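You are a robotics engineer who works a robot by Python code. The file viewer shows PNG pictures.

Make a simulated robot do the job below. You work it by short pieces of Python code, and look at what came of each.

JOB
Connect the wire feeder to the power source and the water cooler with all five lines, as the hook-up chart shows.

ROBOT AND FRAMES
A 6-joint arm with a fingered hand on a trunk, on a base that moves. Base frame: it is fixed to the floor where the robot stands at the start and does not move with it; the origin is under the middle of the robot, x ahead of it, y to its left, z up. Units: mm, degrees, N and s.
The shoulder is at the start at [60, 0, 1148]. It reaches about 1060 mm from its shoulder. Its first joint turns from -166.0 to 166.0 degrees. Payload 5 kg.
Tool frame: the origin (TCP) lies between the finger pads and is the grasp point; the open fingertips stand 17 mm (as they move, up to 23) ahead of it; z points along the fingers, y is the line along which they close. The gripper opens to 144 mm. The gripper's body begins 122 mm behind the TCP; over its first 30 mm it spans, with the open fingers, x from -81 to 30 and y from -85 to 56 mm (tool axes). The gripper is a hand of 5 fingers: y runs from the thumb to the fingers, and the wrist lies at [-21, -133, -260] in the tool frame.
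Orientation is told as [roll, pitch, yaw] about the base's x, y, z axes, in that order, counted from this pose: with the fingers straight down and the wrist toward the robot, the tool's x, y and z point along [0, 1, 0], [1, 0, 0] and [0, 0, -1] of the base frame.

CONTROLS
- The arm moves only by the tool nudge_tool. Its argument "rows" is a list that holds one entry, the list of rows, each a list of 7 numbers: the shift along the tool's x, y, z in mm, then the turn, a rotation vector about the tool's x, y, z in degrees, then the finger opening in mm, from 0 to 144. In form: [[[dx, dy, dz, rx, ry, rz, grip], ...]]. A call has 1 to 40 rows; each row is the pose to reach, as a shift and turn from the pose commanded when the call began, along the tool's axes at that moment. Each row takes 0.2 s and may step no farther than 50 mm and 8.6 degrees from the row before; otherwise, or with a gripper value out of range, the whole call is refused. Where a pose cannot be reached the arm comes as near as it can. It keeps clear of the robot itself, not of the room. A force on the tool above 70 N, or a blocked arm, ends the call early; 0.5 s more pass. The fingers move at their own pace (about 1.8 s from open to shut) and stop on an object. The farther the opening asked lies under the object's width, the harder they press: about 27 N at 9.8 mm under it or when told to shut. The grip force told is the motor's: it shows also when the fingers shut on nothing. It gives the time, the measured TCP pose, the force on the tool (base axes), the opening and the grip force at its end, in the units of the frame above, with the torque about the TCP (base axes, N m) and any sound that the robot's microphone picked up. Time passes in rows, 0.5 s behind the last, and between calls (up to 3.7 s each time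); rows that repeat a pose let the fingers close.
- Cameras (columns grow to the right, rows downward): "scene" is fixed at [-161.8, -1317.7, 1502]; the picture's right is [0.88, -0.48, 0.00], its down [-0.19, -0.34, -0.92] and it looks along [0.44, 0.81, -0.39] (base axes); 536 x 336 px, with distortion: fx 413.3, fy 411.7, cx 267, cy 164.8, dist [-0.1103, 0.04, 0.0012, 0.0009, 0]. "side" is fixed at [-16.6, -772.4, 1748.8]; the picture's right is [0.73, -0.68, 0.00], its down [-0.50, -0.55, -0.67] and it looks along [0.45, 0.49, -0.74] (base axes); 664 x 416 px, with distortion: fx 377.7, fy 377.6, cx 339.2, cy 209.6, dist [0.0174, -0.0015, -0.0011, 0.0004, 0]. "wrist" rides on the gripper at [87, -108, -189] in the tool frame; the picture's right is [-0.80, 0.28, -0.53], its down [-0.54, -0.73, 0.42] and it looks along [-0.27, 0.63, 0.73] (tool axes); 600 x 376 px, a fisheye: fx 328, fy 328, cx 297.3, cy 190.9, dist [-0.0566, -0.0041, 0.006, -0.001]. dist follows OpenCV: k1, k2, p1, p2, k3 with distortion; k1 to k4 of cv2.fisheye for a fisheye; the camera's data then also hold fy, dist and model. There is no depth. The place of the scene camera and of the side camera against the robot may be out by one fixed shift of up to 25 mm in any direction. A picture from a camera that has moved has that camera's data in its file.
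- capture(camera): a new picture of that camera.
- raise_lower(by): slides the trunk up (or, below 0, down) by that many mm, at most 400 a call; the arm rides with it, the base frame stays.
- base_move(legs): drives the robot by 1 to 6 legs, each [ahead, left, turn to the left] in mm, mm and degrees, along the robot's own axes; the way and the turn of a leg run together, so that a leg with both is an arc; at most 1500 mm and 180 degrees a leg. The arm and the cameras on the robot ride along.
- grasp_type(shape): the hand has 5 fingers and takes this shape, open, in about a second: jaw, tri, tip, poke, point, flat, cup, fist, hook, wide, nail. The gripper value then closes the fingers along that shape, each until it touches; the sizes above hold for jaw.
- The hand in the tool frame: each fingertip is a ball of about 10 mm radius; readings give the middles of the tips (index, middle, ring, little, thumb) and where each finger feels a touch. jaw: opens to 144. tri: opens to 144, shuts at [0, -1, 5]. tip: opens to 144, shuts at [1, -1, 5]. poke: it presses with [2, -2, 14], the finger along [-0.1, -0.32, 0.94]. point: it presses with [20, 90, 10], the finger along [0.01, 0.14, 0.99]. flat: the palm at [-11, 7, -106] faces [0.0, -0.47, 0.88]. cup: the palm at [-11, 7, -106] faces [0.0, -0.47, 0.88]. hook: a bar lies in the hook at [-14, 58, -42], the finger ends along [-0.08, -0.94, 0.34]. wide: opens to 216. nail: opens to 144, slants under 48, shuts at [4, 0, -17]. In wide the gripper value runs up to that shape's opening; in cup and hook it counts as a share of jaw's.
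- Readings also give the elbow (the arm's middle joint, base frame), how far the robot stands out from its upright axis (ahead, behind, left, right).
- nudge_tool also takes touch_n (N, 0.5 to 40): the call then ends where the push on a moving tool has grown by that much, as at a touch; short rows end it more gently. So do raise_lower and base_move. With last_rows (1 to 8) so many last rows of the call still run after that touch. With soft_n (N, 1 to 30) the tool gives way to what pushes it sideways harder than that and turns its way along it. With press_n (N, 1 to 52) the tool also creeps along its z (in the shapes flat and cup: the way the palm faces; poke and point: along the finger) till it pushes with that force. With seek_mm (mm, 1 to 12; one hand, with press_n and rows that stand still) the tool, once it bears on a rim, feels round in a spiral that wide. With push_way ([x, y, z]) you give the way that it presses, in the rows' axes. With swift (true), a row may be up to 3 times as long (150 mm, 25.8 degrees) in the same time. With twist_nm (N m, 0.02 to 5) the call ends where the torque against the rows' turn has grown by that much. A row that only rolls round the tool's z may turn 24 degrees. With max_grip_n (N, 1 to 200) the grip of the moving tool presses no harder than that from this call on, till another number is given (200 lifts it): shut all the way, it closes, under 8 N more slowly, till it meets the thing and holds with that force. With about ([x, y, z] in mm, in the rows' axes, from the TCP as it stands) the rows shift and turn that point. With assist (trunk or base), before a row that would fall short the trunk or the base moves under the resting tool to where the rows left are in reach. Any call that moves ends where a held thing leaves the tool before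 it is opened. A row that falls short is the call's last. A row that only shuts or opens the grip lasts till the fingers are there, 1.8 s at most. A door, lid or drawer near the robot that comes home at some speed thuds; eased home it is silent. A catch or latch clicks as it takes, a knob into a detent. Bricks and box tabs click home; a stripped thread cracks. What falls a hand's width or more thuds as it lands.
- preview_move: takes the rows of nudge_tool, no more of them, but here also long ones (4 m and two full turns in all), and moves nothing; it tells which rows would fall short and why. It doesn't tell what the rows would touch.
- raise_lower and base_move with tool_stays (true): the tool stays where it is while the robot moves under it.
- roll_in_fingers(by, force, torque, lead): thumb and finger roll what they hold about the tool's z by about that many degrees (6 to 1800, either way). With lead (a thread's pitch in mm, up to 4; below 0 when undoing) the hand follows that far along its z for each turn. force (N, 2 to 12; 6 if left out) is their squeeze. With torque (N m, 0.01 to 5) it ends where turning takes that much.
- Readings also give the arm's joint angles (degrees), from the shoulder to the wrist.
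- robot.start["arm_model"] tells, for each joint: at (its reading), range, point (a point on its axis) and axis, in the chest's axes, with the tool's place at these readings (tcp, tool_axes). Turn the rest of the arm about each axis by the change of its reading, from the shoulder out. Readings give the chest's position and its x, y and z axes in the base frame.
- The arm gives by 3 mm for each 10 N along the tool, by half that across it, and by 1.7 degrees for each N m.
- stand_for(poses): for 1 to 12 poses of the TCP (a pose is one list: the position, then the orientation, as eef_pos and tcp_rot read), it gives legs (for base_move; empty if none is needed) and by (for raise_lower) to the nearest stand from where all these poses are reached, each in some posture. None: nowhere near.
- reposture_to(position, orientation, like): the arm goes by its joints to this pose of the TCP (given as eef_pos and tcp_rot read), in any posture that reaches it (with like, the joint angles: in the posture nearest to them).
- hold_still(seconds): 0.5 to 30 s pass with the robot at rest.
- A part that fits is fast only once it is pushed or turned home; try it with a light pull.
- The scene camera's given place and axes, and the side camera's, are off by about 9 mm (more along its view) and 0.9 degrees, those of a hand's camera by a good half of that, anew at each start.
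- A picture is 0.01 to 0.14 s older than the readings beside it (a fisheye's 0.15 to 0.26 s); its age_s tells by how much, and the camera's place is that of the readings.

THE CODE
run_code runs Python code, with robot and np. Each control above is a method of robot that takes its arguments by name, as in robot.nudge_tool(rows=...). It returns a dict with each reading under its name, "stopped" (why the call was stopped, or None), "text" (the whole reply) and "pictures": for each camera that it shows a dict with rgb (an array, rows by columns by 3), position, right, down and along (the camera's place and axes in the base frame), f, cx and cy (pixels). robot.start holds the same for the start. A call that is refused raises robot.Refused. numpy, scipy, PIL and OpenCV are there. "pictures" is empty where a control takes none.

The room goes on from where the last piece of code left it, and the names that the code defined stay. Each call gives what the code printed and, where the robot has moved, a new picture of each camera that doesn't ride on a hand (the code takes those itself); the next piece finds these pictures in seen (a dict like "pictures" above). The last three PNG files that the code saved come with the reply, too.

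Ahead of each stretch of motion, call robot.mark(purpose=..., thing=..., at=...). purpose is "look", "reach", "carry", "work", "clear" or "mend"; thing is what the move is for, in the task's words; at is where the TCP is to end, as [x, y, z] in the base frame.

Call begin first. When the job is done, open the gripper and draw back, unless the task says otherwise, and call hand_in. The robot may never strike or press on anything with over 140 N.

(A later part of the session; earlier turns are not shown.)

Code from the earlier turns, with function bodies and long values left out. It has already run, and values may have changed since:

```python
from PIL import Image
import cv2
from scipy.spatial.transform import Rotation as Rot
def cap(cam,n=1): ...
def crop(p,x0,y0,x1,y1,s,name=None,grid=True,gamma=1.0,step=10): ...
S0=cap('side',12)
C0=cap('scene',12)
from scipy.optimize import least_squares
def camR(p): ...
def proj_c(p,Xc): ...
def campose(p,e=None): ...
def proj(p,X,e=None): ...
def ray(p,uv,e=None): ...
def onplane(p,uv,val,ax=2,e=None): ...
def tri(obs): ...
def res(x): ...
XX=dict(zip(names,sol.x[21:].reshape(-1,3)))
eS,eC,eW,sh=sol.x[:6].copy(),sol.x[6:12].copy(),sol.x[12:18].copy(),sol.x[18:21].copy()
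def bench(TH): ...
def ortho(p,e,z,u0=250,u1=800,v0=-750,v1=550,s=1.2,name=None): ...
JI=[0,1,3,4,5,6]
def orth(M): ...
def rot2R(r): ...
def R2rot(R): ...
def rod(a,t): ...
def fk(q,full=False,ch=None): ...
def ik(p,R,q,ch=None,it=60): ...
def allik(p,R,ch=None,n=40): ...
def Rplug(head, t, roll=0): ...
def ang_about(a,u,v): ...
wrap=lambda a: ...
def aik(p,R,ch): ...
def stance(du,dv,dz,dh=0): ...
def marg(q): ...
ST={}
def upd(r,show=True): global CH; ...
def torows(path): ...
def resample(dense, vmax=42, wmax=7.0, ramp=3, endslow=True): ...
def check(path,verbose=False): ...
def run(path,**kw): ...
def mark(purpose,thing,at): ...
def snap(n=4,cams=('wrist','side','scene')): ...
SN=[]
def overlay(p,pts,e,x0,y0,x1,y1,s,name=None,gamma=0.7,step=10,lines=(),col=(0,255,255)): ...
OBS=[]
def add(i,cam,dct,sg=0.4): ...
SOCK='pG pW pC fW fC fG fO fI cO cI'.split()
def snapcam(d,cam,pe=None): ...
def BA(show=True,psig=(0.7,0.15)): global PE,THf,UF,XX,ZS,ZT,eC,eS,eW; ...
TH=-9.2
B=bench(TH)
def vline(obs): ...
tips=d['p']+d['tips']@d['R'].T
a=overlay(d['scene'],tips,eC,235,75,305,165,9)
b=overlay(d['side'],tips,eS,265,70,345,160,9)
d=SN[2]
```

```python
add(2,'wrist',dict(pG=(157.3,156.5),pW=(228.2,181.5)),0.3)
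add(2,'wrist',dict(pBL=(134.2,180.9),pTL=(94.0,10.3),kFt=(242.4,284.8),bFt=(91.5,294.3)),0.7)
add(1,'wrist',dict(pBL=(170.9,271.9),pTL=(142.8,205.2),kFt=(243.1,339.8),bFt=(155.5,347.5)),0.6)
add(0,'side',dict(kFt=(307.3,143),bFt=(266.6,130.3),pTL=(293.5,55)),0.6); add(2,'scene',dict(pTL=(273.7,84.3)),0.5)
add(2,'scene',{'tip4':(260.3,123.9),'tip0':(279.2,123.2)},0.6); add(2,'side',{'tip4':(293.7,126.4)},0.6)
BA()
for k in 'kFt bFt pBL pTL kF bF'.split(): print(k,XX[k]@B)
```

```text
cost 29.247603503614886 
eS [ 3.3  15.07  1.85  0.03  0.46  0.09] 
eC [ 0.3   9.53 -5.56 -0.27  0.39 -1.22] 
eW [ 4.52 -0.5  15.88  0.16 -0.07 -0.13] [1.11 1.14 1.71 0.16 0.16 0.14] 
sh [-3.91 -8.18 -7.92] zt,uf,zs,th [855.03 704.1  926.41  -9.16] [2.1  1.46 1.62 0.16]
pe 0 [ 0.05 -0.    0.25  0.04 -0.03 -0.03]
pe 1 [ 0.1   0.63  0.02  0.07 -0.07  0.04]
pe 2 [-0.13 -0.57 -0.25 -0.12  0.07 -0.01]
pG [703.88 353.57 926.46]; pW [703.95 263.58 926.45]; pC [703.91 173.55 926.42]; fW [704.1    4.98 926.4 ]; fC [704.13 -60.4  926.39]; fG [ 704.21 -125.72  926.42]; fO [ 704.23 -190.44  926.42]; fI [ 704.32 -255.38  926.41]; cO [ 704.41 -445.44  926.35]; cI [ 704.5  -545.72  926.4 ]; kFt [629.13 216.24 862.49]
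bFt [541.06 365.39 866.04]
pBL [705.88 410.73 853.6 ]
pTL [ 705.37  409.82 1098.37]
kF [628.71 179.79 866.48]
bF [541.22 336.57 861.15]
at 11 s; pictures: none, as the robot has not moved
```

```python
import inspect
src=open('/dev/null').read()
_BA=BA
def BA(show=True,psig=(0.7,0.15)):
    global eS,eC,eW,XX,PE,ZT,UF,ZS,THf,sh
    nm=sorted({o[2] for o in OBS if not o[2].startswith('tip')}); ids=sorted({o[0] for o in OBS})
    for k in nm:
        if k not in XX: XX[k]=tri([(SN[o[0]][o[1]],o[3],dict(side=eS,scene=eC,wrist=eW)[o[1]]) for o in OBS if o[2]==k])
    G={}
    for o in OBS: G.setdefault((o[0],o[1]),[]).append(o)
    n0=25+6*len(ids)
    def res(x,det=False):
        E=dict(side=x[:6],scene=x[6:12],wrist=x[12:18]); s=x[18:21]; zt,uf,zs,th=x[21:25]; pe=dict(zip(ids,x[25:n0].reshape(-1,6))); X=dict(zip(nm,x[n0:].reshape(-1,3))); r=[]
        for (i,cam),L in G.items():
            d=SN[i]; Rr=Rot.from_rotvec(np.radians(pe[i][3:])).as_matrix()
            P=np.array([d['p']+pe[i][:3]+Rr@d['R']@d['tips'][int(o[2][3])] if o[2].startswith('tip') else X[o[2]] for o in L])
            e=proj(snapcam(d,cam,pe[i]),P,E[cam])-np.array([o[3] for o in L])
            r.append((e/np.array([o[4] for o in L])[:,None]).ravel())
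            if det:
                for o,ee in zip(L,e):
                    if np.abs(ee).max()>2*o[4]: print('  res',i,cam,o[2],ee)
        for cam,p in(('side',S0),('scene',C0)):
            e=E[cam].copy(); e[:3]-=camR(p).T@s; r.append(e/np.array([5,5,14,.55,.55,.55]))
        r+=[E['wrist']/np.array([3.5,3.5,11,.3,.3,.3]),s/12,(x[25:n0].reshape(-1,6)/np.repeat(psig,3)).ravel()]
        r.append(np.array([X[k][2]-zt for k in['fBR','fBL','cBL','cBR','pBR','tab','pBL']])/1.5)
        r.append(np.array([X[k][2]-zs for k in SOCK])/.2); r.append(np.array([(X[k]@bench(th))[0]-uf for k in SOCK])/.2)
        return np.concatenate(r)
    x0=np.r_[eS,eC,eW,sh,ZT,UF,ZS,THf,np.zeros(6*len(ids)),np.array([XX[k] for k in nm]).ravel()]
    s=least_squares(res,x0,loss='soft_l1',x_scale='jac',max_nfev=40); x=s.x
    eS,eC,eW,sh=x[:6],x[6:12],x[12:18],x[18:21]; ZT,UF,ZS,THf=x[21:25]; PE=dict(zip(ids,x[25:n0].reshape(-1,6))); XX.update(zip(nm,x[n0:].reshape(-1,3)))
    if show:
        res(x,True); sd=np.sqrt(np.diag(np.linalg.pinv(s.jac.T@s.jac)))
        print('cost',s.cost,'\neS',eS,'\neC',eC,'\neW',eW,sd[12:18],'\nsh',x[18:21],'zt,uf,zs,th',x[21:25],sd[21:25])
        for i in ids: print('pe',i,PE[i])
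        for k in SOCK: print(k,XX[k]@B,end='; ')
BA()
for k in 'kFt bFt kF'.split(): print(k,XX[k]@B)
def profile(rb,rp,lp=20,lb=32): return [(lp,rp*0.6),(lp-2.5,rp),(0.01,rp),(0,rb),(-lb,rb),(-lb-9,rb*0.6),(-lb-22,5.5)]
def plug_lines(cam,e,c,a,prof,rings=(0,3,4)):
    a=a/np.linalg.norm(a); t=campose(cam,e)[1]; L=[[],[]]; out=[]
    for s,r in prof:
        P=c+s*a; w=P-t; w=w-a*(a@w); D=np.linalg.norm(w); w/=D; n=np.cross(a,w)
        for j,sg in enumerate((1,-1)): L[j].append(P+r*(sg*n*np.sqrt(1-(r/D)**2)-w*r/D))
    for i in rings:
        s,r=prof[i]; ph=np.linspace(0,2*np.pi,40)
        out.append(c+s*a+r*(np.outer(np.cos(ph),n)+np.outer(np.sin(ph),w)))
    return L+out
d=SN[2]
tip=onplane(d['wrist'],(242.4,284.8),ZT+12.3,e=eW)[0]; rear=onplane(d['wrist'],(306,305.5),ZT+12.3,e=eW)[0]
a=(tip-rear)/np.linalg.norm(tip-rear); print(tip@B,rear@B,a@B)
pk=profile(12.3,6,20,31); c=tip-20*a
overlay(d['wrist'],[],eW,225,265,335,335,12,'b.png',lines=plug_lines(d['wrist'],eW,c,a,pk))
```

```text
cost 26.750903844240312 
eS [ 3.1  14.98  2.05  0.02  0.48  0.09] 
eC [ 0.19  9.38 -5.58 -0.28  0.4  -1.22] 
eW [ 4.62 -0.42 16.41  0.17 -0.09 -0.13] [1.1  1.15 1.7  0.16 0.16 0.14] 
sh [-4.33 -8.51 -7.35] zt,uf,zs,th [854.76 704.29 926.23  -9.16] [2.08 1.46 1.61 0.16]
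pe 0 [ 0.05  0.01  0.26  0.04 -0.04 -0.02]
pe 1 [ 0.09  0.61  0.    0.06 -0.06  0.04]
pe 2 [-0.13 -0.59 -0.24 -0.11  0.06 -0.01]
pG [704.04 353.49 926.25]; pW [704.11 263.54 926.25]; pC [704.13 173.54 926.23]; fW [704.28   5.07 926.22]; fC [704.33 -60.31 926.22]; fG [ 704.39 -125.62  926.23]; fO [ 704.43 -190.33  926.23]; fI [ 704.5  -255.27  926.23]; cO [ 704.61 -445.34  926.2 ]; cI [ 704.7  -545.62  926.22]; kFt [629.32 216.21 862.4 ]
bFt [541.29 365.23 865.96]
kF [628.91 179.88 866.25]
[627.55 216.59 867.06] [629.35 147.27 867.06] [-0.03  1.    0.  ]
at 11 s; pictures: b.png
```

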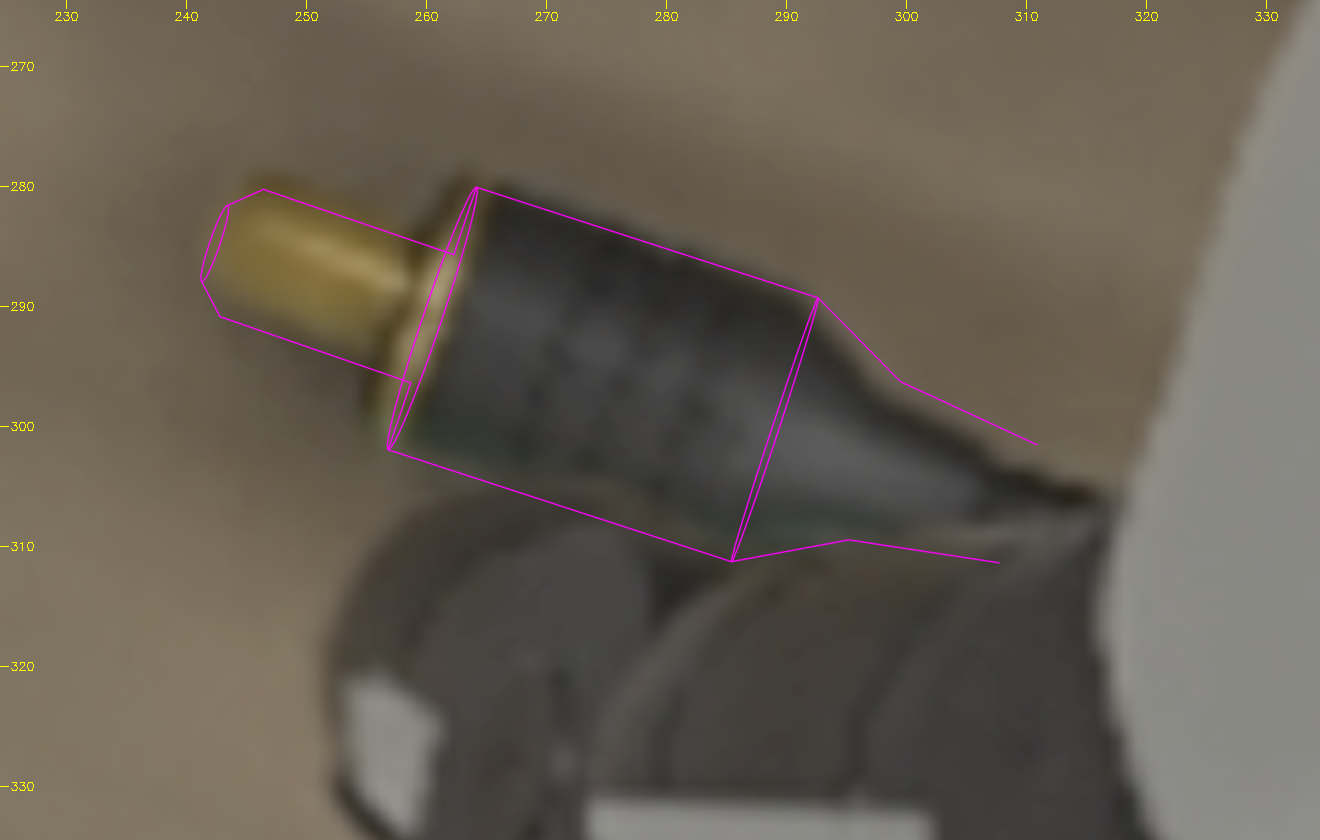

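```python
def slerp(Ra,Rb,f): return Ra@Rot.from_rotvec(f*Rot.from_matrix(Ra.T@Rb).as_rotvec()).as_matrix()
def bez(P,s):
    P=[np.array(x,float) for x in P]
    while len(P)>1: P=[a+(b-a)*s for a,b in zip(P[:-1],P[1:])]
    return P[0]
sm=lambda s,a=0,b=1:(lambda x:x*x*(3-2*x))(np.clip((s-a)/(b-a),0,1))
PZ=np.array([0,0,4.8])
def uvz(*a): return B@np.array(a,float)
Rg=Rplug(91,25,-6); pg=uvz(628.3,180.5,ZT+12.8)-Rg@PZ
p0,Ra=ST['p'],ST['R']
dense=[(bez([p0,pg+[0,0,90],pg+[0,0,60],pg],s),slerp(Ra,Rg,sm(s,0,.6)),58+(42-58)*sm(s,0,.5)) for s in np.linspace(0,1,60)]
path=resample(dense,vmax=28); check(path)
mark('reach','black line, left plug',pg)
r=run(path); print(r['fingertips'],r['stands out'])
d=snap(); 
overlay(d['wrist'],d['p']+d['tips']@d['R'].T,eW,190,190,370,330,7,'a.png',lines=plug_lines(d['wrist'],eW,c+2*a,a,profile(12,6,18,31)))
crop(d['wrist'],0,0,600,376,2,'b.png',gamma=0.7,step=50)
```

```text
rows 8 ik err 0.0 margin 32 maxstep 7 end q [  4.  -3. 115.  32.  31. -26.]
t 12.8 uvz [626.75 180.22 872.4 ] q [  4.  -3. 115.  32.  31. -26.] F(uvz) [-0.17 -0.23  2.3 ] M [0.01 0.08 0.04] w 41.3 gf 0.0 chestz 846.8  
    {'touch': [None, None, None, None, [-7.9, -34.3, 16.8]], "joints allow a turn about the tool's z of": [0.0, 0.0]}
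[[0.1, 30.5, 5.9], [-12.4, -4.7, -66.8], [-34.1, -10.8, -79.1], [-52.6, -12.1, -86.9], [-0.4, -31.2, 3.8]] [709.0, 319.0, 319.0, 319.0]
at 13 s; pictures: scene, side, a.png, b.png
```

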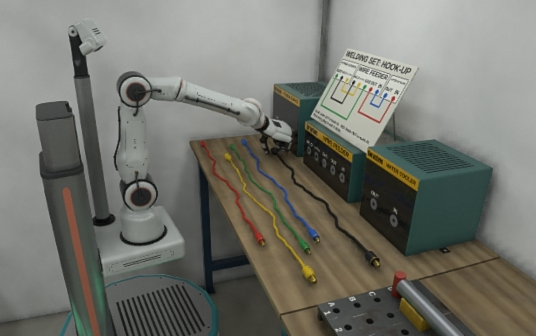

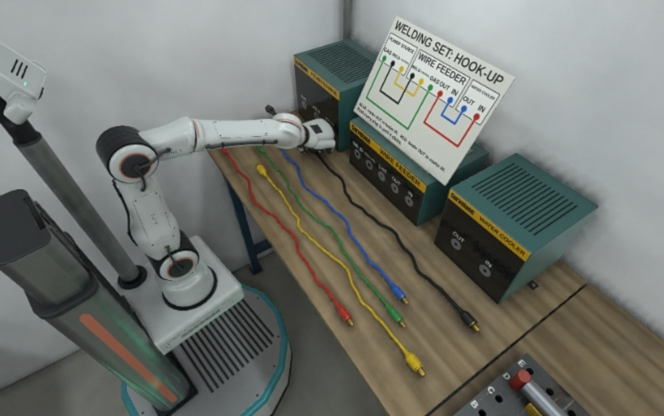

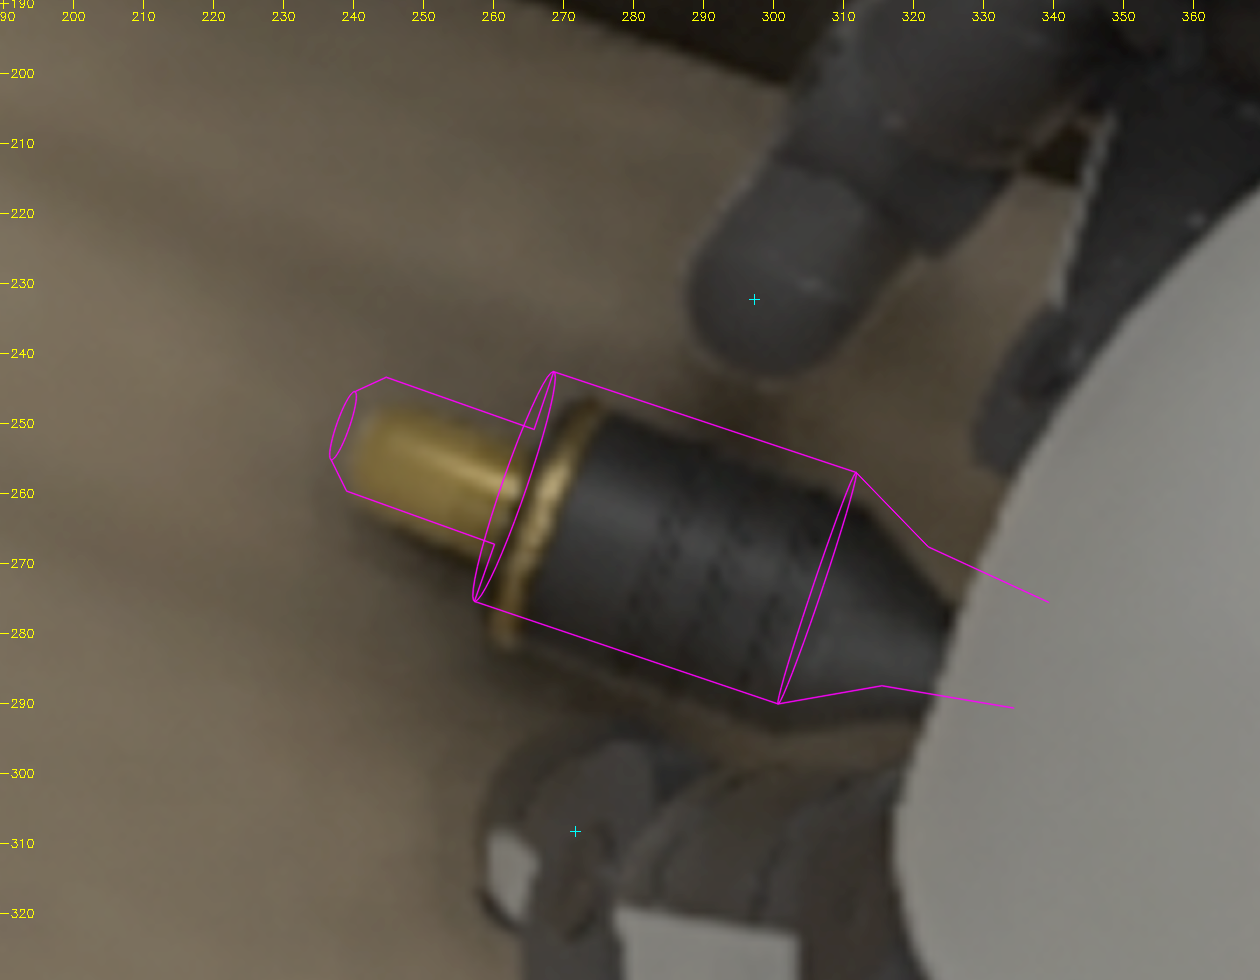

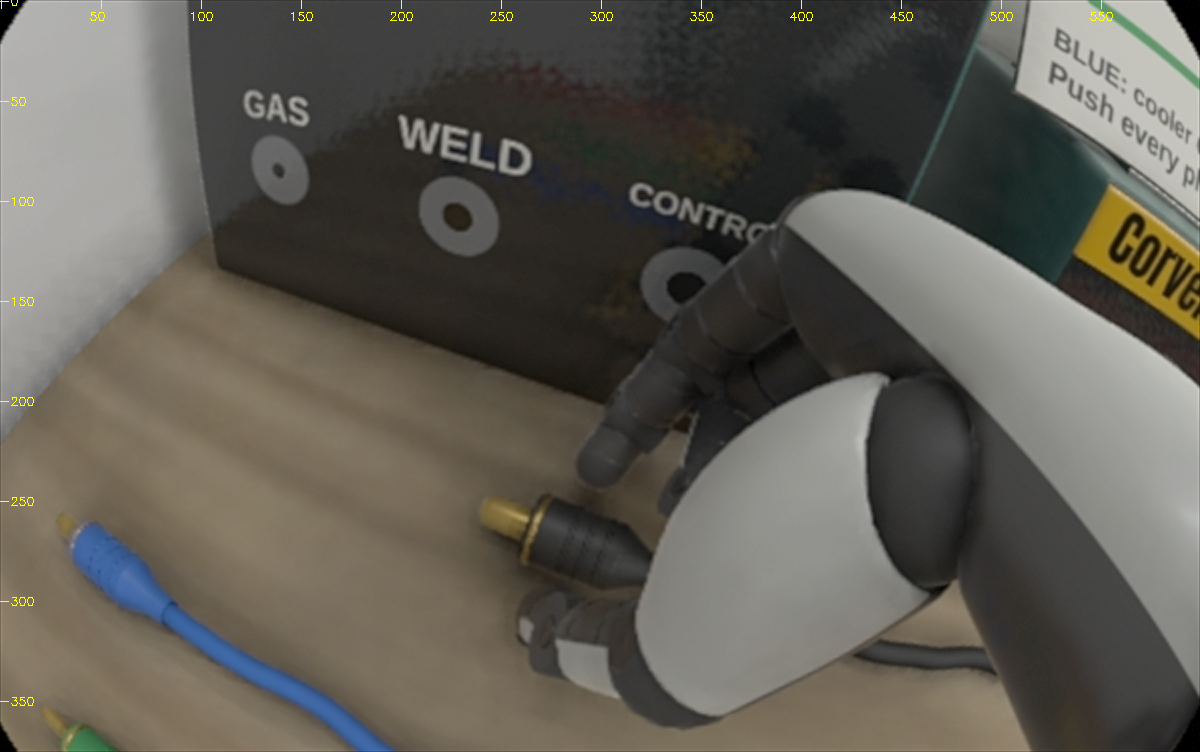

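```python
def disc(cam,uv0,rad,show=None):
    # centre of a grey socket disc: fit its outer edge as a circle in the face plane, return the pixel of that centre
    g=cv2.cvtColor(cam['rgb'],cv2.COLOR_RGB2GRAY).astype(np.float32); e=eW if cam['model']=='fisheye' else (eS if cam['f']<400 else eC)
    t,v=ray(cam,uv0,e); n=B[:,0]; c=t+v[0]*((UF-t@n)/(v[0]@n))
    for it in range(3):
        ph=np.linspace(0,2*np.pi,72,endpoint=False); rs=np.linspace(rad-5,rad+5,41); pts=[]
        for f in ph:
            dv=np.cos(f)*B[:,1]+np.sin(f)*B[:,2]; uv=proj(cam,c+np.outer(rs,dv),e).astype(np.float32)
            pr=cv2.remap(g,uv[None,:,0],uv[None,:,1],cv2.INTER_LINEAR)[0]
            hi,lo=pr[:6].mean(),pr[-6:].mean()
            if hi-lo<12: continue
            i=np.argmax(pr<(hi+lo)/2)
            if i==0: continue
            r=rs[i-1]+(rs[1]-rs[0])*(pr[i-1]-(hi+lo)/2)/(pr[i-1]-pr[i]); pts.append((r*np.cos(f),r*np.sin(f)))
        pts=np.array(pts)
        s=least_squares(lambda x:np.hypot(*(pts-x[:2]).T)-x[2],[0,0,rad],loss='cauchy',f_scale=0.3)
        c=c+s.x[0]*B[:,1]+s.x[1]*B[:,2]; rad=s.x[2]
    print('disc',(c@B),'r %.2f n %d mad %.2f'%(rad,len(pts),np.median(np.abs(s.fun))))
    return proj(cam,c,e)[0]
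d=SN[3]
print('touch',(d['p']+d['R']@np.array([-7.9,-34.3,16.8]))@B)
for i,k,uv in[(2,'pG',(157.3,156.5)),(2,'pW',(228.2,181.5)),(3,'pG',(139.2,84.7)),(3,'pW',(228.8,108)),(3,'pC',(343,143))]:
    u=disc(SN[i]['wrist'],uv,18); print(i,k,u,proj(SN[i]['wrist'],XX[k],eW))
    if i==3: add(i,'wrist',{k:u},0.3 if k!='pC' else 0.6)
add(3,'wrist',dict(pBL=(108.5,132.8),kFt=(239.2,254.3),bFt=(29.8,257.8)),0.8)
add(3,'wrist',{'tip0':(298.8,232.3),'tip4':(273,309)},2)
BA()
for k in 'kFt bFt kF'.split(): print(k,XX[k]@B)
```

```text
touch [594.58 179.52 850.35]
disc [704.29 354.5  926.52] r 17.11 n 72 mad 0.08
2 pG [157.25 156.61] [[157.87 157.17]]
disc [704.29 264.43 926.53] r 17.10 n 72 mad 0.09
2 pW [228.12 181.59] [[228.83 182.16]]
disc [704.29 353.58 923.24] r 17.23 n 72 mad 0.07
3 pG [139.06  84.81] [[138.72  81.99]]
disc [704.29 263.   923.36] r 17.19 n 72 mad 0.08
3 pW [228.44 108.12] [[227.91 104.87]]
disc [704.29 172.55 923.35] r 17.23 n 41 mad 0.08
3 pC [343.45 144.28] [[343.14 140.81]]
cost 30.5664079308308 
eS [ 3.9  14.97  1.74 -0.02  0.43  0.15] 
eC [ 0.58  9.83 -6.47 -0.3   0.37 -1.13] 
eW [ 4.25 -1.1  15.89  0.08 -0.1  -0.11] [0.89 0.98 1.62 0.14 0.14 0.13] 
sh [-4.11 -9.19 -7.41] zt,uf,zs,th [853.73 704.24 924.97  -9.18] [1.95 1.32 1.53 0.15]
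pe 0 [-0.06 -0.08  0.22  0.02 -0.01 -0.03]
pe 1 [ 0.21  0.36 -0.21  0.08 -0.08  0.04]
pe 2 [-0.33 -0.75 -0.99 -0.13  0.1  -0.01]
pe 3 [ 0.18  0.33  1.08  0.01 -0.02  0.02]
pG [704.15 354.31 924.97]; pW [704.19 263.92 924.98]; pC [704.15 173.48 924.97]; fW [704.24   4.98 924.96]; fC [704.25 -60.43 924.96]; fG [ 704.28 -125.86  924.98]; fO [ 704.29 -190.63  924.98]; fI [ 704.33 -255.63  924.97]; cO [ 704.37 -445.75  924.94]; cI [ 704.41 -546.13  924.96]; kFt [628.9  216.95 861.52]
bFt [541.41 366.64 863.52]
kF [628.63 179.79 865.31]
at 13 s; pictures: none, as the robot has not moved
```

```python
d=SN[3]
for z in(860,862,864):
    print(z,onplane(d['wrist'],[(239.2,254.3),(267.3,264.5),(305,277.5),(274,247),(261,282)],z,e=eW)@B)
print((d['p']+d['tips']@d['R'].T)@B)
crop(d['wrist'],245,205,345,345,9,'a.png',gamma=0.5)
```

```text
860 [[629.   217.03 860.  ]
 [629.4  195.73 860.  ]
 [629.79 167.77 860.  ]
 [645.53 196.37 860.  ]
 [614.39 194.89 860.  ]]
862 [[627.81 216.6  862.  ]
 [628.2  195.51 862.  ]
 [628.59 167.83 862.  ]
 [644.17 196.14 862.  ]
 [613.34 194.68 862.  ]]
864 [[626.62 216.16 864.  ]
 [627.   195.29 864.  ]
 [627.39 167.89 864.  ]
 [642.81 195.91 864.  ]
 [612.3  194.47 864.  ]]
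[[657.57 183.46 870.32]
 [617.13 140.45 926.84]
 [611.38 115.45 928.12]
 [610.59  95.37 927.21]
 [596.08 180.83 865.55]]
at 13 s; pictures: a.png
```

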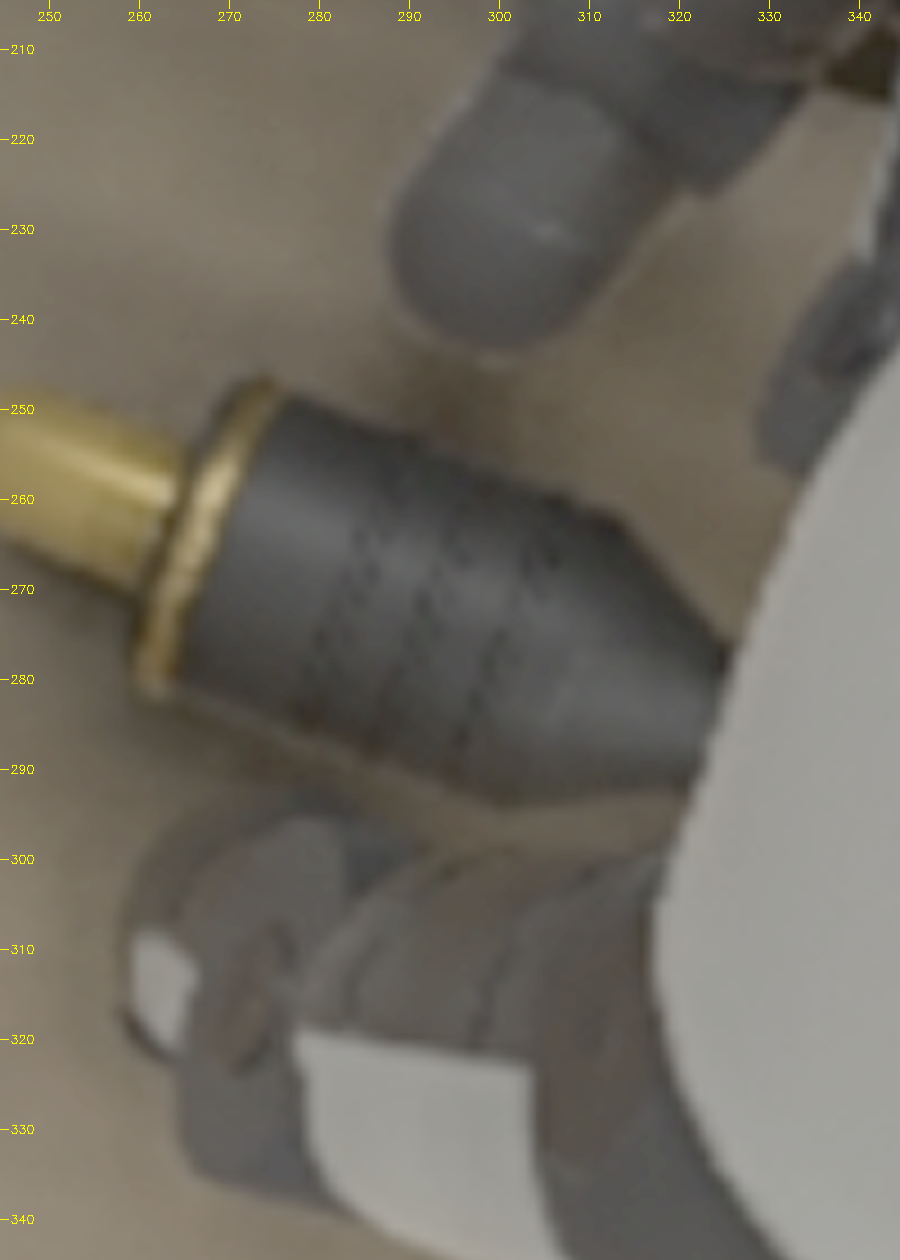

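```python
Rg=Rplug(91,25,-2); pg=uvz(627,178.3,870.2)
p0,Ra=ST['p'],ST['R']
path=[(p0+(pg-p0)*f,slerp(Ra,Rg,f),g) for f,g in[(.5,34),(1,28),(1,0)]]
r=run(path); print(r['fingertips'],r['stands out'])
d=snap(); 
overlay(d['wrist'],d['p']+d['tips']@d['R'].T,eW,210,200,360,330,8,'a.png')
```

```text
t 14.1 uvz [628.65 178.51 869.6 ] q [  4.  -1. 112.  26.  36. -22.] F(uvz) [-0.02 -0.51  1.6 ] M [ 0.03 -0.01 -0.05] w 27.7 gf 26.7 chestz 846.7  
    {'touch': [[1.7, 13.8, 4.5], None, None, None, [0.2, -11.8, 4.0]], "joints allow a turn about the tool's z of": [0.0, -110.0]}
[[1.9, 20.0, 3.8], [-12.3, -5.4, -80.4], [-35.3, -9.3, -91.8], [-51.7, -8.5, -97.6], [-0.2, -20.4, 2.5]] [706.0, 319.0, 319.0, 319.0]
at 14 s; pictures: scene, side, a.png
```

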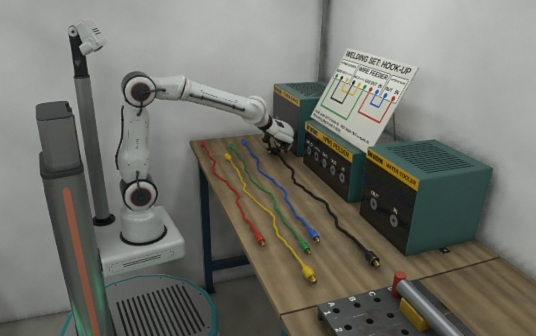

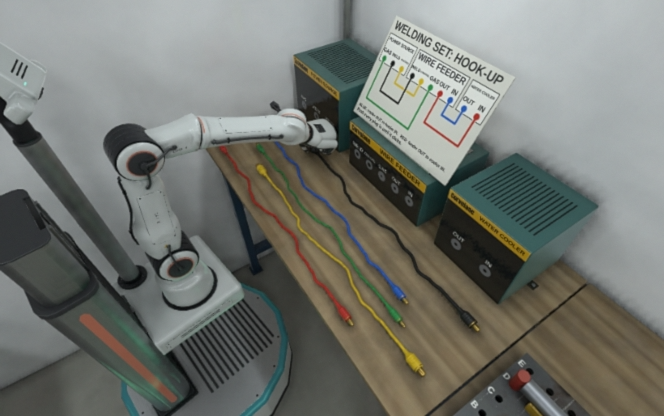

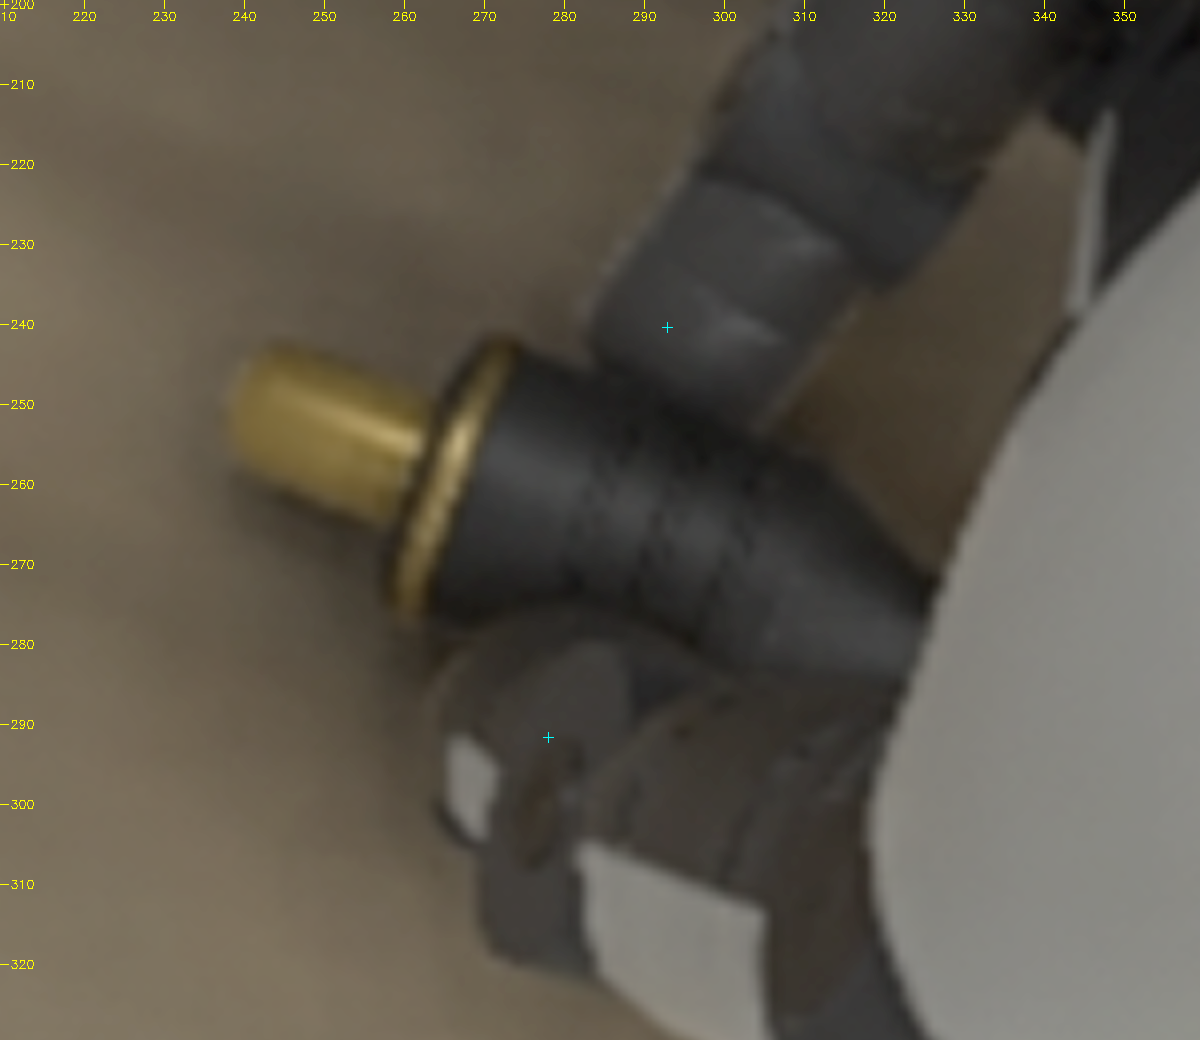

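```python
SPH=[((-21,-133,-260),55),((-21,-91,-204),45),((87,-108,-189),25),((0,-21,4),12),((5,-35,-25),13),((10,-50,-70),18),((12,-55,-120),22),((8,48,-38),11),((2,21,4),9)]
for x in(10,-15,-40,-62):
    SPH+=[((x,-50,-155),22),((x,0,-125),22),((x,52,-88),20)]
    if x<0: SPH+=[((x,40,-42+0.25*x),12),((x,8,-52+0.25*x),12)]
SP=np.array([s[0] for s in SPH],float); SR=np.array([s[1] for s in SPH],float)
BOX={'power':([704,115,850],[945,412,1098]),'feeder':([704,-304,850],[945,53,1028]),'cooler':([704,-614,850],[948,-376,1077]),'wall':([-2000,440,0],[2000,900,3000]),'fixture':([380,-1300,850],[680,-715,960])}
def clearance(p,R,q=None):
    P=(p+SP@R.T); Rr=SR
    if q is not None:
        _,_,J,_=fk(q,True); P=np.vstack([P]+[J[4]+(J[3]-J[4])*f for f in(.25,.5,.75,1)]); Rr=np.r_[SR,[48]*4]
    P=P@B; out={}
    for k,(lo,hi) in BOX.items():
        out[k]=(np.linalg.norm(np.maximum(0,np.maximum(lo-P,P-hi)),axis=1)-Rr).min()
    a=np.array([736,0,1036.]); e2=np.array([145,0,264.]); L=np.linalg.norm(e2); e2/=L
    C=a+np.outer(np.clip((P-a)@e2,0,L),e2); C[:,1]=np.clip(P[:,1],-337,82); out['chart']=(np.linalg.norm(P-C,axis=1)-Rr).min()
    out['table']=(P[:,2]-Rr-850).min()
    return out
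def check(path,verbose=False):
    q=ST['q'].copy(); worst=0; mm=999; mx=0; cl={}
    for p,R,g in path:
        q2,e=ik(p,R,q); mx=max(mx,np.abs(q2-q).max()); q=q2; worst=max(worst,e); mm=min(mm,marg(q))
        c=clearance(p,R,q)
        for k in c: cl[k]=min(cl.get(k,999),int(c[k]))
        if verbose: print(p@B,q[JI].round(),{k:int(v) for k,v in c.items() if v<60})
    print('rows',len(path),'ik err %.1f margin %.0f maxstep %.0f'%(worst,mm,mx),'end q',q[JI].round(),{k:v for k,v in cl.items() if v<80})
    return worst
d=SN[4]
print(onplane(d['wrist'],[(237.8,249.3),(266,259.5),(305,273)],863,e=eW)@B)
# plug in the tool frame: front face centre and axis
tipw=onplane(d['wrist'],(237.8,249.3),863,e=eW)[0]
aw=uvz(np.cos(np.radians(90.3)),np.sin(np.radians(90.3)),0)
aT=d['R'].T@aw; tT=d['R'].T@(tipw-d['p']); print('tip in tool',tT,'axis',aT, 'at pinch',tT-aT*tT[0]/aT[0])
Re=Rplug(0,25,25); pe_=XX['pW']-16*B[:,0]-Re@tT; print(pe_@B)
p0=ST['p']
dense=[(bez([p0,p0+uvz(-12,10,70),pe_+uvz(-55,-15,12),pe_],s),Rplug(91*(1-sm(s,.1,.95)),25,-2+27*sm(s,.4,1)),0) for s in np.linspace(0,1,80)]
dense[0]=(p0,ST['R'],0)
path=resample(dense,vmax=25,wmax=7); check(path,True)
```

```text
[[629.08 215.64 863.  ]
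 [629.48 194.79 863.  ]
 [629.84 166.61 863.  ]]
tip in tool [30.81  0.86 21.75] axis [0.91 0.01 0.42] at pinch [0.   0.45 7.31]
[651.08 261.87 931.42]
[627.63 179.45 875.26] [  4.  -1. 111.  25.  37. -21.] {'power': 6, 'feeder': 21, 'table': 8}
[624.87 182.87 888.69] [  4.  -2. 110.  22.  38. -18.] {'power': 8, 'feeder': 26, 'table': 22}
[620.53 190.8  906.16] [  1.  -5. 111.  13.  37.  -4.] {'power': 16, 'feeder': 37, 'table': 39}
[618.1  197.15 915.  ] [ -3.  -7. 111.  -1.  35.  17.] {'power': 22, 'feeder': 48, 'table': 48}
[616.58 202.54 920.65] [ -7.  -8. 112. -17.  36.  37.] {'power': 29, 'table': 54}
[615.57 207.54 924.82] [-11.  -8. 111. -31.  40.  55.] {'power': 35, 'table': 58}
[614.97 212.32 928.06] [-15.  -7. 110. -42.  46.  69.] {'power': 41}
[614.74 216.94 930.6 ] [-18.  -6. 108. -49.  54.  77.] {'power': 46}
[614.87 221.44 932.6 ] [-20.  -4. 105. -53.  61.  83.] {'power': 49}
[615.38 225.87 934.15] [-22.  -1. 101. -56.  68.  87.] {'power': 53}
[616.3  230.27 935.32] [-23.   1.  98. -57.  75.  91.] {'power': 57}
[617.72 234.7  936.13] [-24.   4.  94. -58.  80.  94.] {}
[619.77 239.23 936.59] [-24.   6.  91. -57.  85.  98.] {}
[622.71 243.95 936.66] [-24.   8.  87. -57.  89. 101.] {}
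[627.2  249.11 936.22] [-23.  10.  84. -55.  92. 105.] {}
[634.56 254.85 934.93] [-23.  12.  82. -53.  93. 109.] {'power': 56}
[645.64 260.15 932.6 ] [-22.  13.  80. -51.  92. 110.] {'power': 44}
[651.08 261.87 931.42] [-22.  14.  79. -50.  92. 110.] {'power': 39}
rows 18 ik err 0.0 margin 35 maxstep 21 end q [-22.  14.  79. -50.  92. 110.] {'power': 6, 'feeder': 21, 'table': 8}
at 14 s; pictures: none, as the robot has not moved
```

```python
mark('carry','black line, left plug to power source WELD',pe_)
r=run(path); print(r['fingertips'])
d=snap(8)
def plugT(d,tT,aT,lp=18): return d['p']+d['R']@(tT-lp*aT), d['R']@aT
def show_in(d,tT,aT,prof,sock,wbox=(190,190,350,320)):
    c,a=plugT(d,tT,aT,prof[0][0]); S=XX[sock]
    ring=[S+17*(np.outer(np.cos(np.linspace(0,6.283,40)),B[:,1])+np.outer(np.sin(np.linspace(0,6.283,40)),B[:,2]))]
    overlay(d['wrist'],[S],eW,*wbox,8,'a.png',lines=plug_lines(d['wrist'],eW,c,a,prof)+ring,gamma=0.6)
    ims=[]
    for cam,e in(('side',eS),('scene',eC)):
        u,v=proj(d[cam],c,e)[0].round().astype(int)
        ims.append(np.vstack([overlay(d[cam],[],e,u-25,v-18,u+25,v+14,14,gamma=0.6),overlay(d[cam],[S],e,u-25,v-18,u+25,v+14,14,lines=plug_lines(d[cam],e,c,a,prof),gamma=0.6)]))
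    Image.fromarray(np.hstack(ims)).save('b.png')
pk=profile(12.2,6,18,31)
show_in(d,tT,aT,pk,'pW')
```

```text
t 18.5 uvz [650.01 262.4  930.6 ] q [-22.  14.  79. -50.  92. 110.] F(uvz) [-1.01 -0.67 -1.  ] M [-0.04 -0.06  0.12] w 26.8 gf 26.9 chestz 846.7  
    {'touch': [[0.8, 13.0, 6.1], None, None, None, [1.1, -12.0, 3.8]], "joints allow a turn about the tool's z of": [110.0, -90.0]}
[[1.2, 20.1, 4.4], [-11.9, -3.2, -84.3], [-35.4, -5.7, -92.3], [-51.8, -8.1, -100.2], [1.6, -20.3, 3.3]]
at 19 s; pictures: scene, side, a.png, b.png
```

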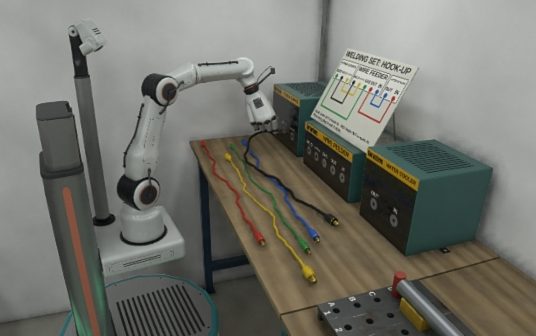

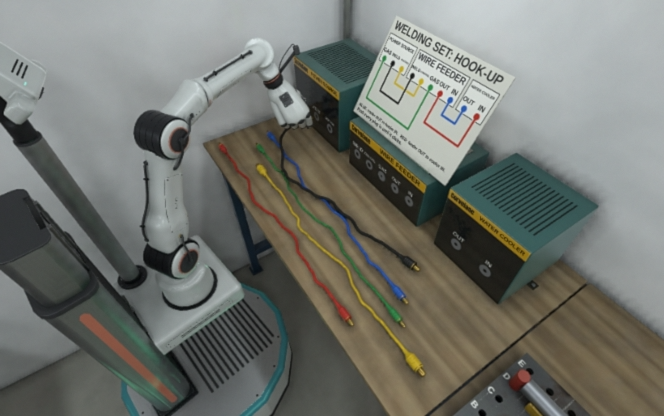

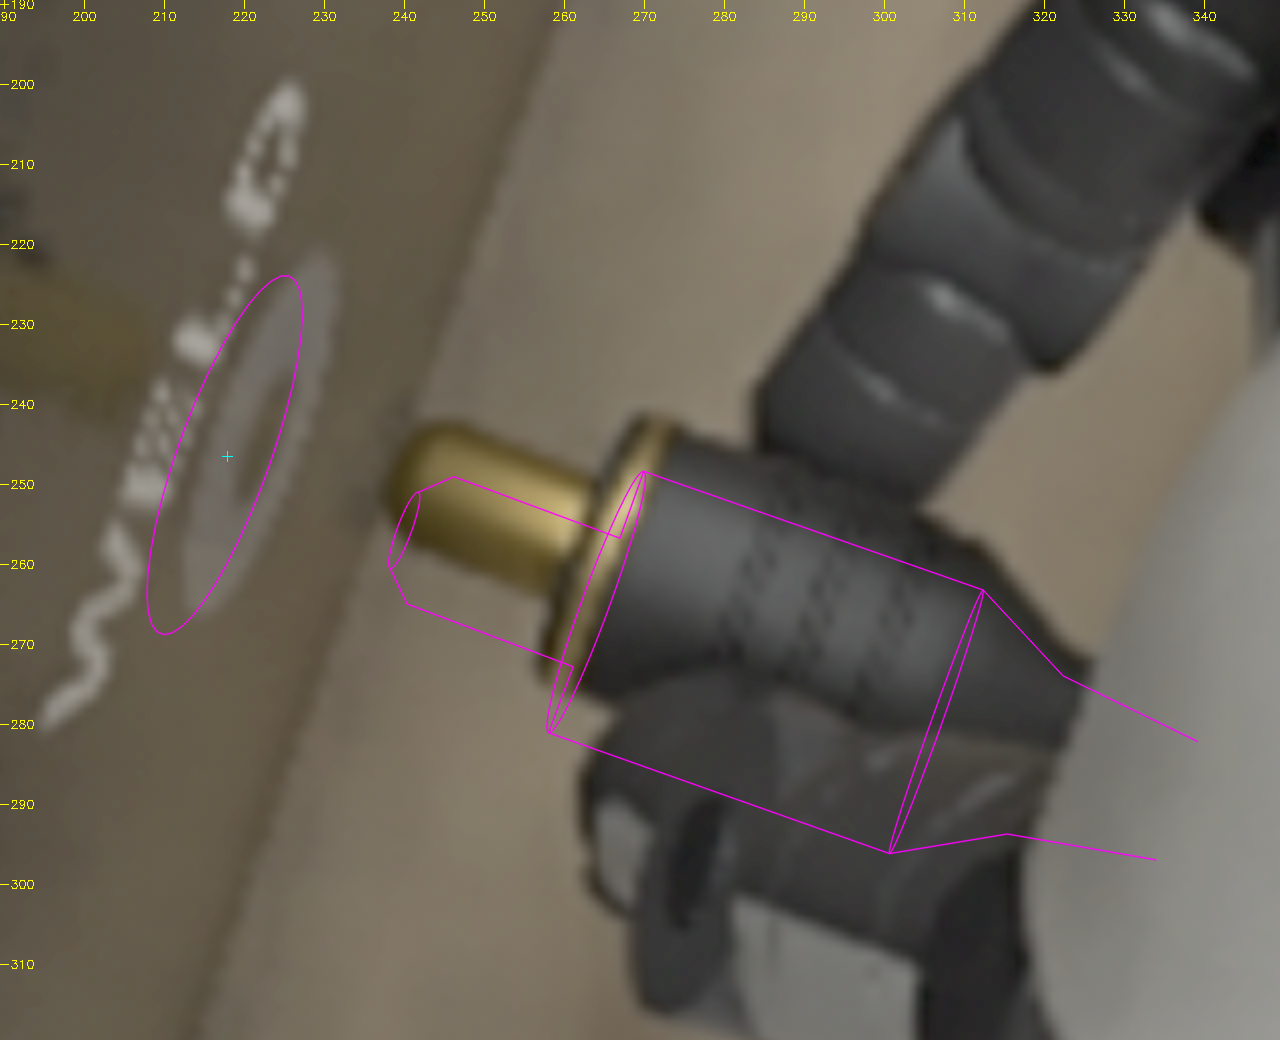

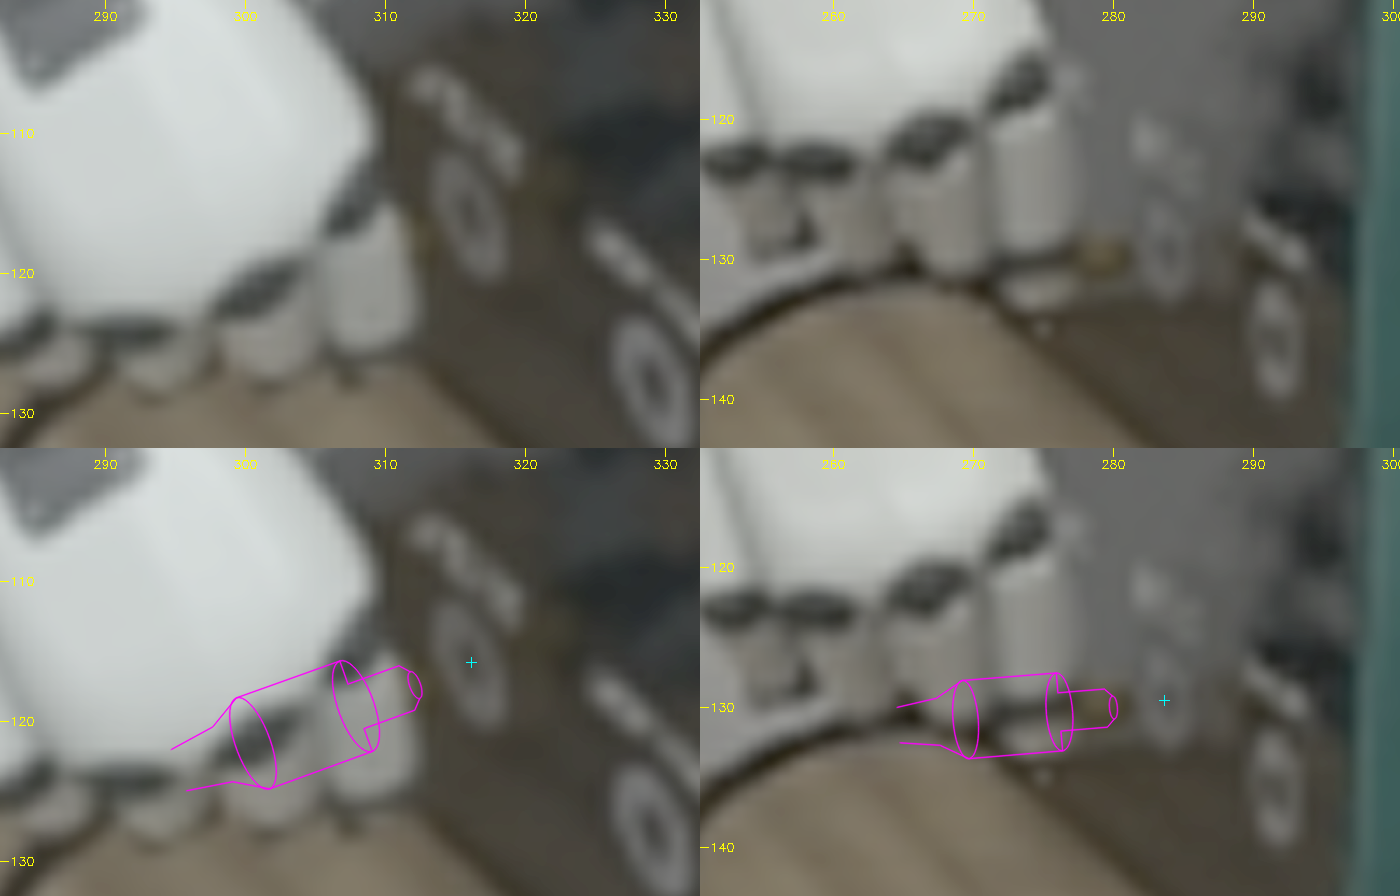

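```python
for i,d in enumerate(SN):
    w=d['wrist']; Rc=d['R'].T@camR(w)
    if i==0: Rc0=Rc
    print(i,d['R'].T@(w['position']-d['p']),np.degrees(Rot.from_matrix(Rc@Rc0.T).as_rotvec()))
print(Rc0.T)
for _ in range(3):
    w=robot.capture(camera='wrist')['pictures']['wrist']; print(w['position'],w['along'],w['age_s'])
print(ST['r']['text'])
```

```text
0 [  86.48 -109.72 -189.44] [0. 0. 0.]
1 [  87.8  -106.25 -188.34] [ 0.06 -0.14  0.04]
2 [  88.93 -106.92 -188.37] [ 0.08 -0.03 -0.04]
3 [  86.92 -107.83 -188.76] [-0.08 -0.12  0.13]
4 [  85.7  -108.24 -188.44] [ 0.06 -0.1   0.04]
5 [  89.87 -105.9  -190.53] [ 0.02 -0.13  0.11]
[[-0.8   0.28 -0.53]
 [-0.54 -0.73  0.42]
 [-0.27  0.63  0.73]]
[ 685.5  161.  1166.3] [ 0.03 -0.24 -0.97] 0.207
[ 685.5  161.  1166.3] [ 0.03 -0.24 -0.97] 0.207
[ 685.5  161.  1166.3] [ 0.03 -0.24 -0.97] 0.207
time_s: 18.5
eef_pos: [683.6, 155.1, 930.6]
tcp_rot: [25.0, 25.2, -99.2]
ft_force: [-1.1, -0.5, -1.0]
moment: [-0.05, -0.05, 0.12]
grip_width: 26.8
grasp_force: 26.9
shape: tip
fingertips: [[1.2, 20.1, 4.4], [-11.9, -3.2, -84.3], [-35.4, -5.7, -92.3], [-51.8, -8.1, -100.2], [1.6, -20.3, 3.3]]
touch: [[0.8, 13.0, 6.1], -, -, -, [1.1, -12.0, 3.8]]
joint angles: [-21.5, 14.2, 0.0, 79.3, -50.0, 91.9, 109.8]
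elbow: [174.7, 49.5, 1180.7]
joints allow a turn about the tool's z of: [110.0, -90.0]
trunk travel left (down, up): [-257.0, 333.0]
robot x, y, heading: [0.7, 2.4, -0.0]
stands out: [707.0, 319.0, 319.0, 319.0]
chest position: [0.8, 0.4, 846.7]
chest axes: [[1.0, 0.0, -0.001], [0.0, 1.0, -0.0008], [0.001, 0.0008, 1.0]]
at 19 s; pictures: none, as the robot has not moved
```

```python
MT=np.mean([d['R'].T@(d['wrist']['position']-d['p']) for d in SN],axis=0)
MR=orth(np.mean([d['R'].T@camR(d['wrist']) for d in SN],axis=0)); print(MT)
def fixcam(d):
    w=d['wrist']; w.setdefault('pos_given',w['position'].copy()); w['position']=d['p']+d['R']@MT
    Rc=slerp(d['R']@MR,camR(w),0.4); w['right'],w['down'],w['along']=Rc.T
# smooth the earlier poses with the known commanded steps
steps=[None,np.array([0.3,-0.9,-0.1]),uvz(0.76,0.32,0.2),uvz(-1.05,1.7,0.5),uvz(1.65,0.2,-0.6),uvz(-1.07,0.5,-0.8)]  # e_k - e_(k-1)
n=len(SN); A=[];b=[]
for k,d in enumerate(SN):
    r_=np.zeros(n); r_[k]=1; A+=[r_/0.7,r_/1.1]; b+=[np.zeros(3),(d['p']-(d['wrist']['position']-d['R']@MT))/1.1]
    if k: r_=r_.copy(); r_[k-1]=-1; A.append(r_/0.45); b.append(steps[k]/0.45)
E=np.linalg.lstsq(np.array(A),np.array(b),rcond=None)[0]; print(E@B)
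for d,e in zip(SN,E): d['p_read']=d['p'].copy(); d['p']=d['p']-e; fixcam(d)
ST['p']=SN[-1]['p'].copy(); ST['P']=0.2
LOG=[]
def run(path,exact=True,**kw):
    rows=torows(path); pred=path[-1][0].copy(); Rp=path[-1][1]; P=ST['P']+0.15
    r=robot.nudge_tool(rows=[rows],**kw); upd(r,False); m=ST['p'].copy(); LOG.append((pred,m,kw,r['stopped']))
    if r['stopped'] or 'press_n' in kw or 'soft_n' in kw or not exact or np.linalg.norm(m-pred)>3.5: ST['P']=0.5
    else:
        K=P/(P+0.45); ST['p']=pred+K*(m-pred); ST['P']=P*(1-K); ST['R']=slerp(Rp,ST['R'],0.6)
    pe=ST['p'].copy(); Re=ST['R'].copy(); upd(r); ST['p']=pe; ST['R']=Re
    print('    read-aim',(m-pred)@B)
    return r
def snap(n=6,cams=('wrist','side','scene')):
    d={c:cap(c,n) for c in cams}
    m=d['wrist']['position']-ST['R']@MT; K=ST['P']/(ST['P']+1.3); ST['p']=ST['p']+K*(m-ST['p']); ST['P']*=1-K
    d.update(p=ST['p'].copy(),R=ST['R'].copy(),tips=np.array(ST['r']['fingertips']),q=ST['q'].copy(),w=ST['r']['grip_width']); fixcam(d); SN.append(d); return d
add(5,'wrist',dict(pW=(222.2,244.2)),0.4)
BA(psig=(0.5,0.1))
for k in 'kFt bFt kF'.split(): print(k,XX[k]@B)
```

```text
[  87.62 -107.48 -188.98]
[[-0.12  0.31 -0.03]
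 [-0.1  -0.6  -0.07]
 [ 0.4  -0.63  0.07]
 [-0.59  0.59  0.55]
 [ 0.73  0.58  0.16]
 [-0.36  0.94 -0.56]]
  res 0 side kFt [-1.31  0.01]
cost 32.64502433084163 
eS [ 4.5  16.15  3.66  0.05  0.32  0.16] 
eC [ 0.8  10.14 -2.55 -0.24  0.31 -1.1 ] 
eW [ 4.12 -0.68 13.88  0.08 -0.15 -0.11] [0.76 0.81 1.4  0.12 0.11 0.11] 
sh [-3.43 -8.81 -8.59] zt,uf,zs,th [855.53 701.64 926.48  -9.18] [1.78 0.92 1.38 0.13]
pe 0 [-0.05 -0.09  0.14  0.02  0.02 -0.05]
pe 1 [ 0.13  0.07 -0.23  0.01 -0.07  0.01]
pe 2 [-0.3  -0.13 -0.84 -0.07  0.05  0.  ]
pe 3 [-0.18  0.35  0.85  0.03 -0.03  0.04]
pe 5 [ 0.52 -0.13  0.09 -0.   -0.   -0.  ]
pG [701.57 353.85 926.47]; pW [701.56 263.6  926.49]; pC [701.56 173.61 926.48]; fW [701.64   4.37 926.48]; fC [701.66 -60.85 926.47]; fG [ 701.69 -126.11  926.49]; fO [ 701.69 -190.72  926.49]; fI [ 701.73 -255.57  926.49]; cO [ 701.78 -444.99  926.45]; cI [ 701.81 -545.09  926.47]; kFt [626.13 216.61 864.16]
bFt [539.2  366.61 864.68]
kF [626.26 179.   867.26]
at 19 s; pictures: none, as the robot has not moved
```

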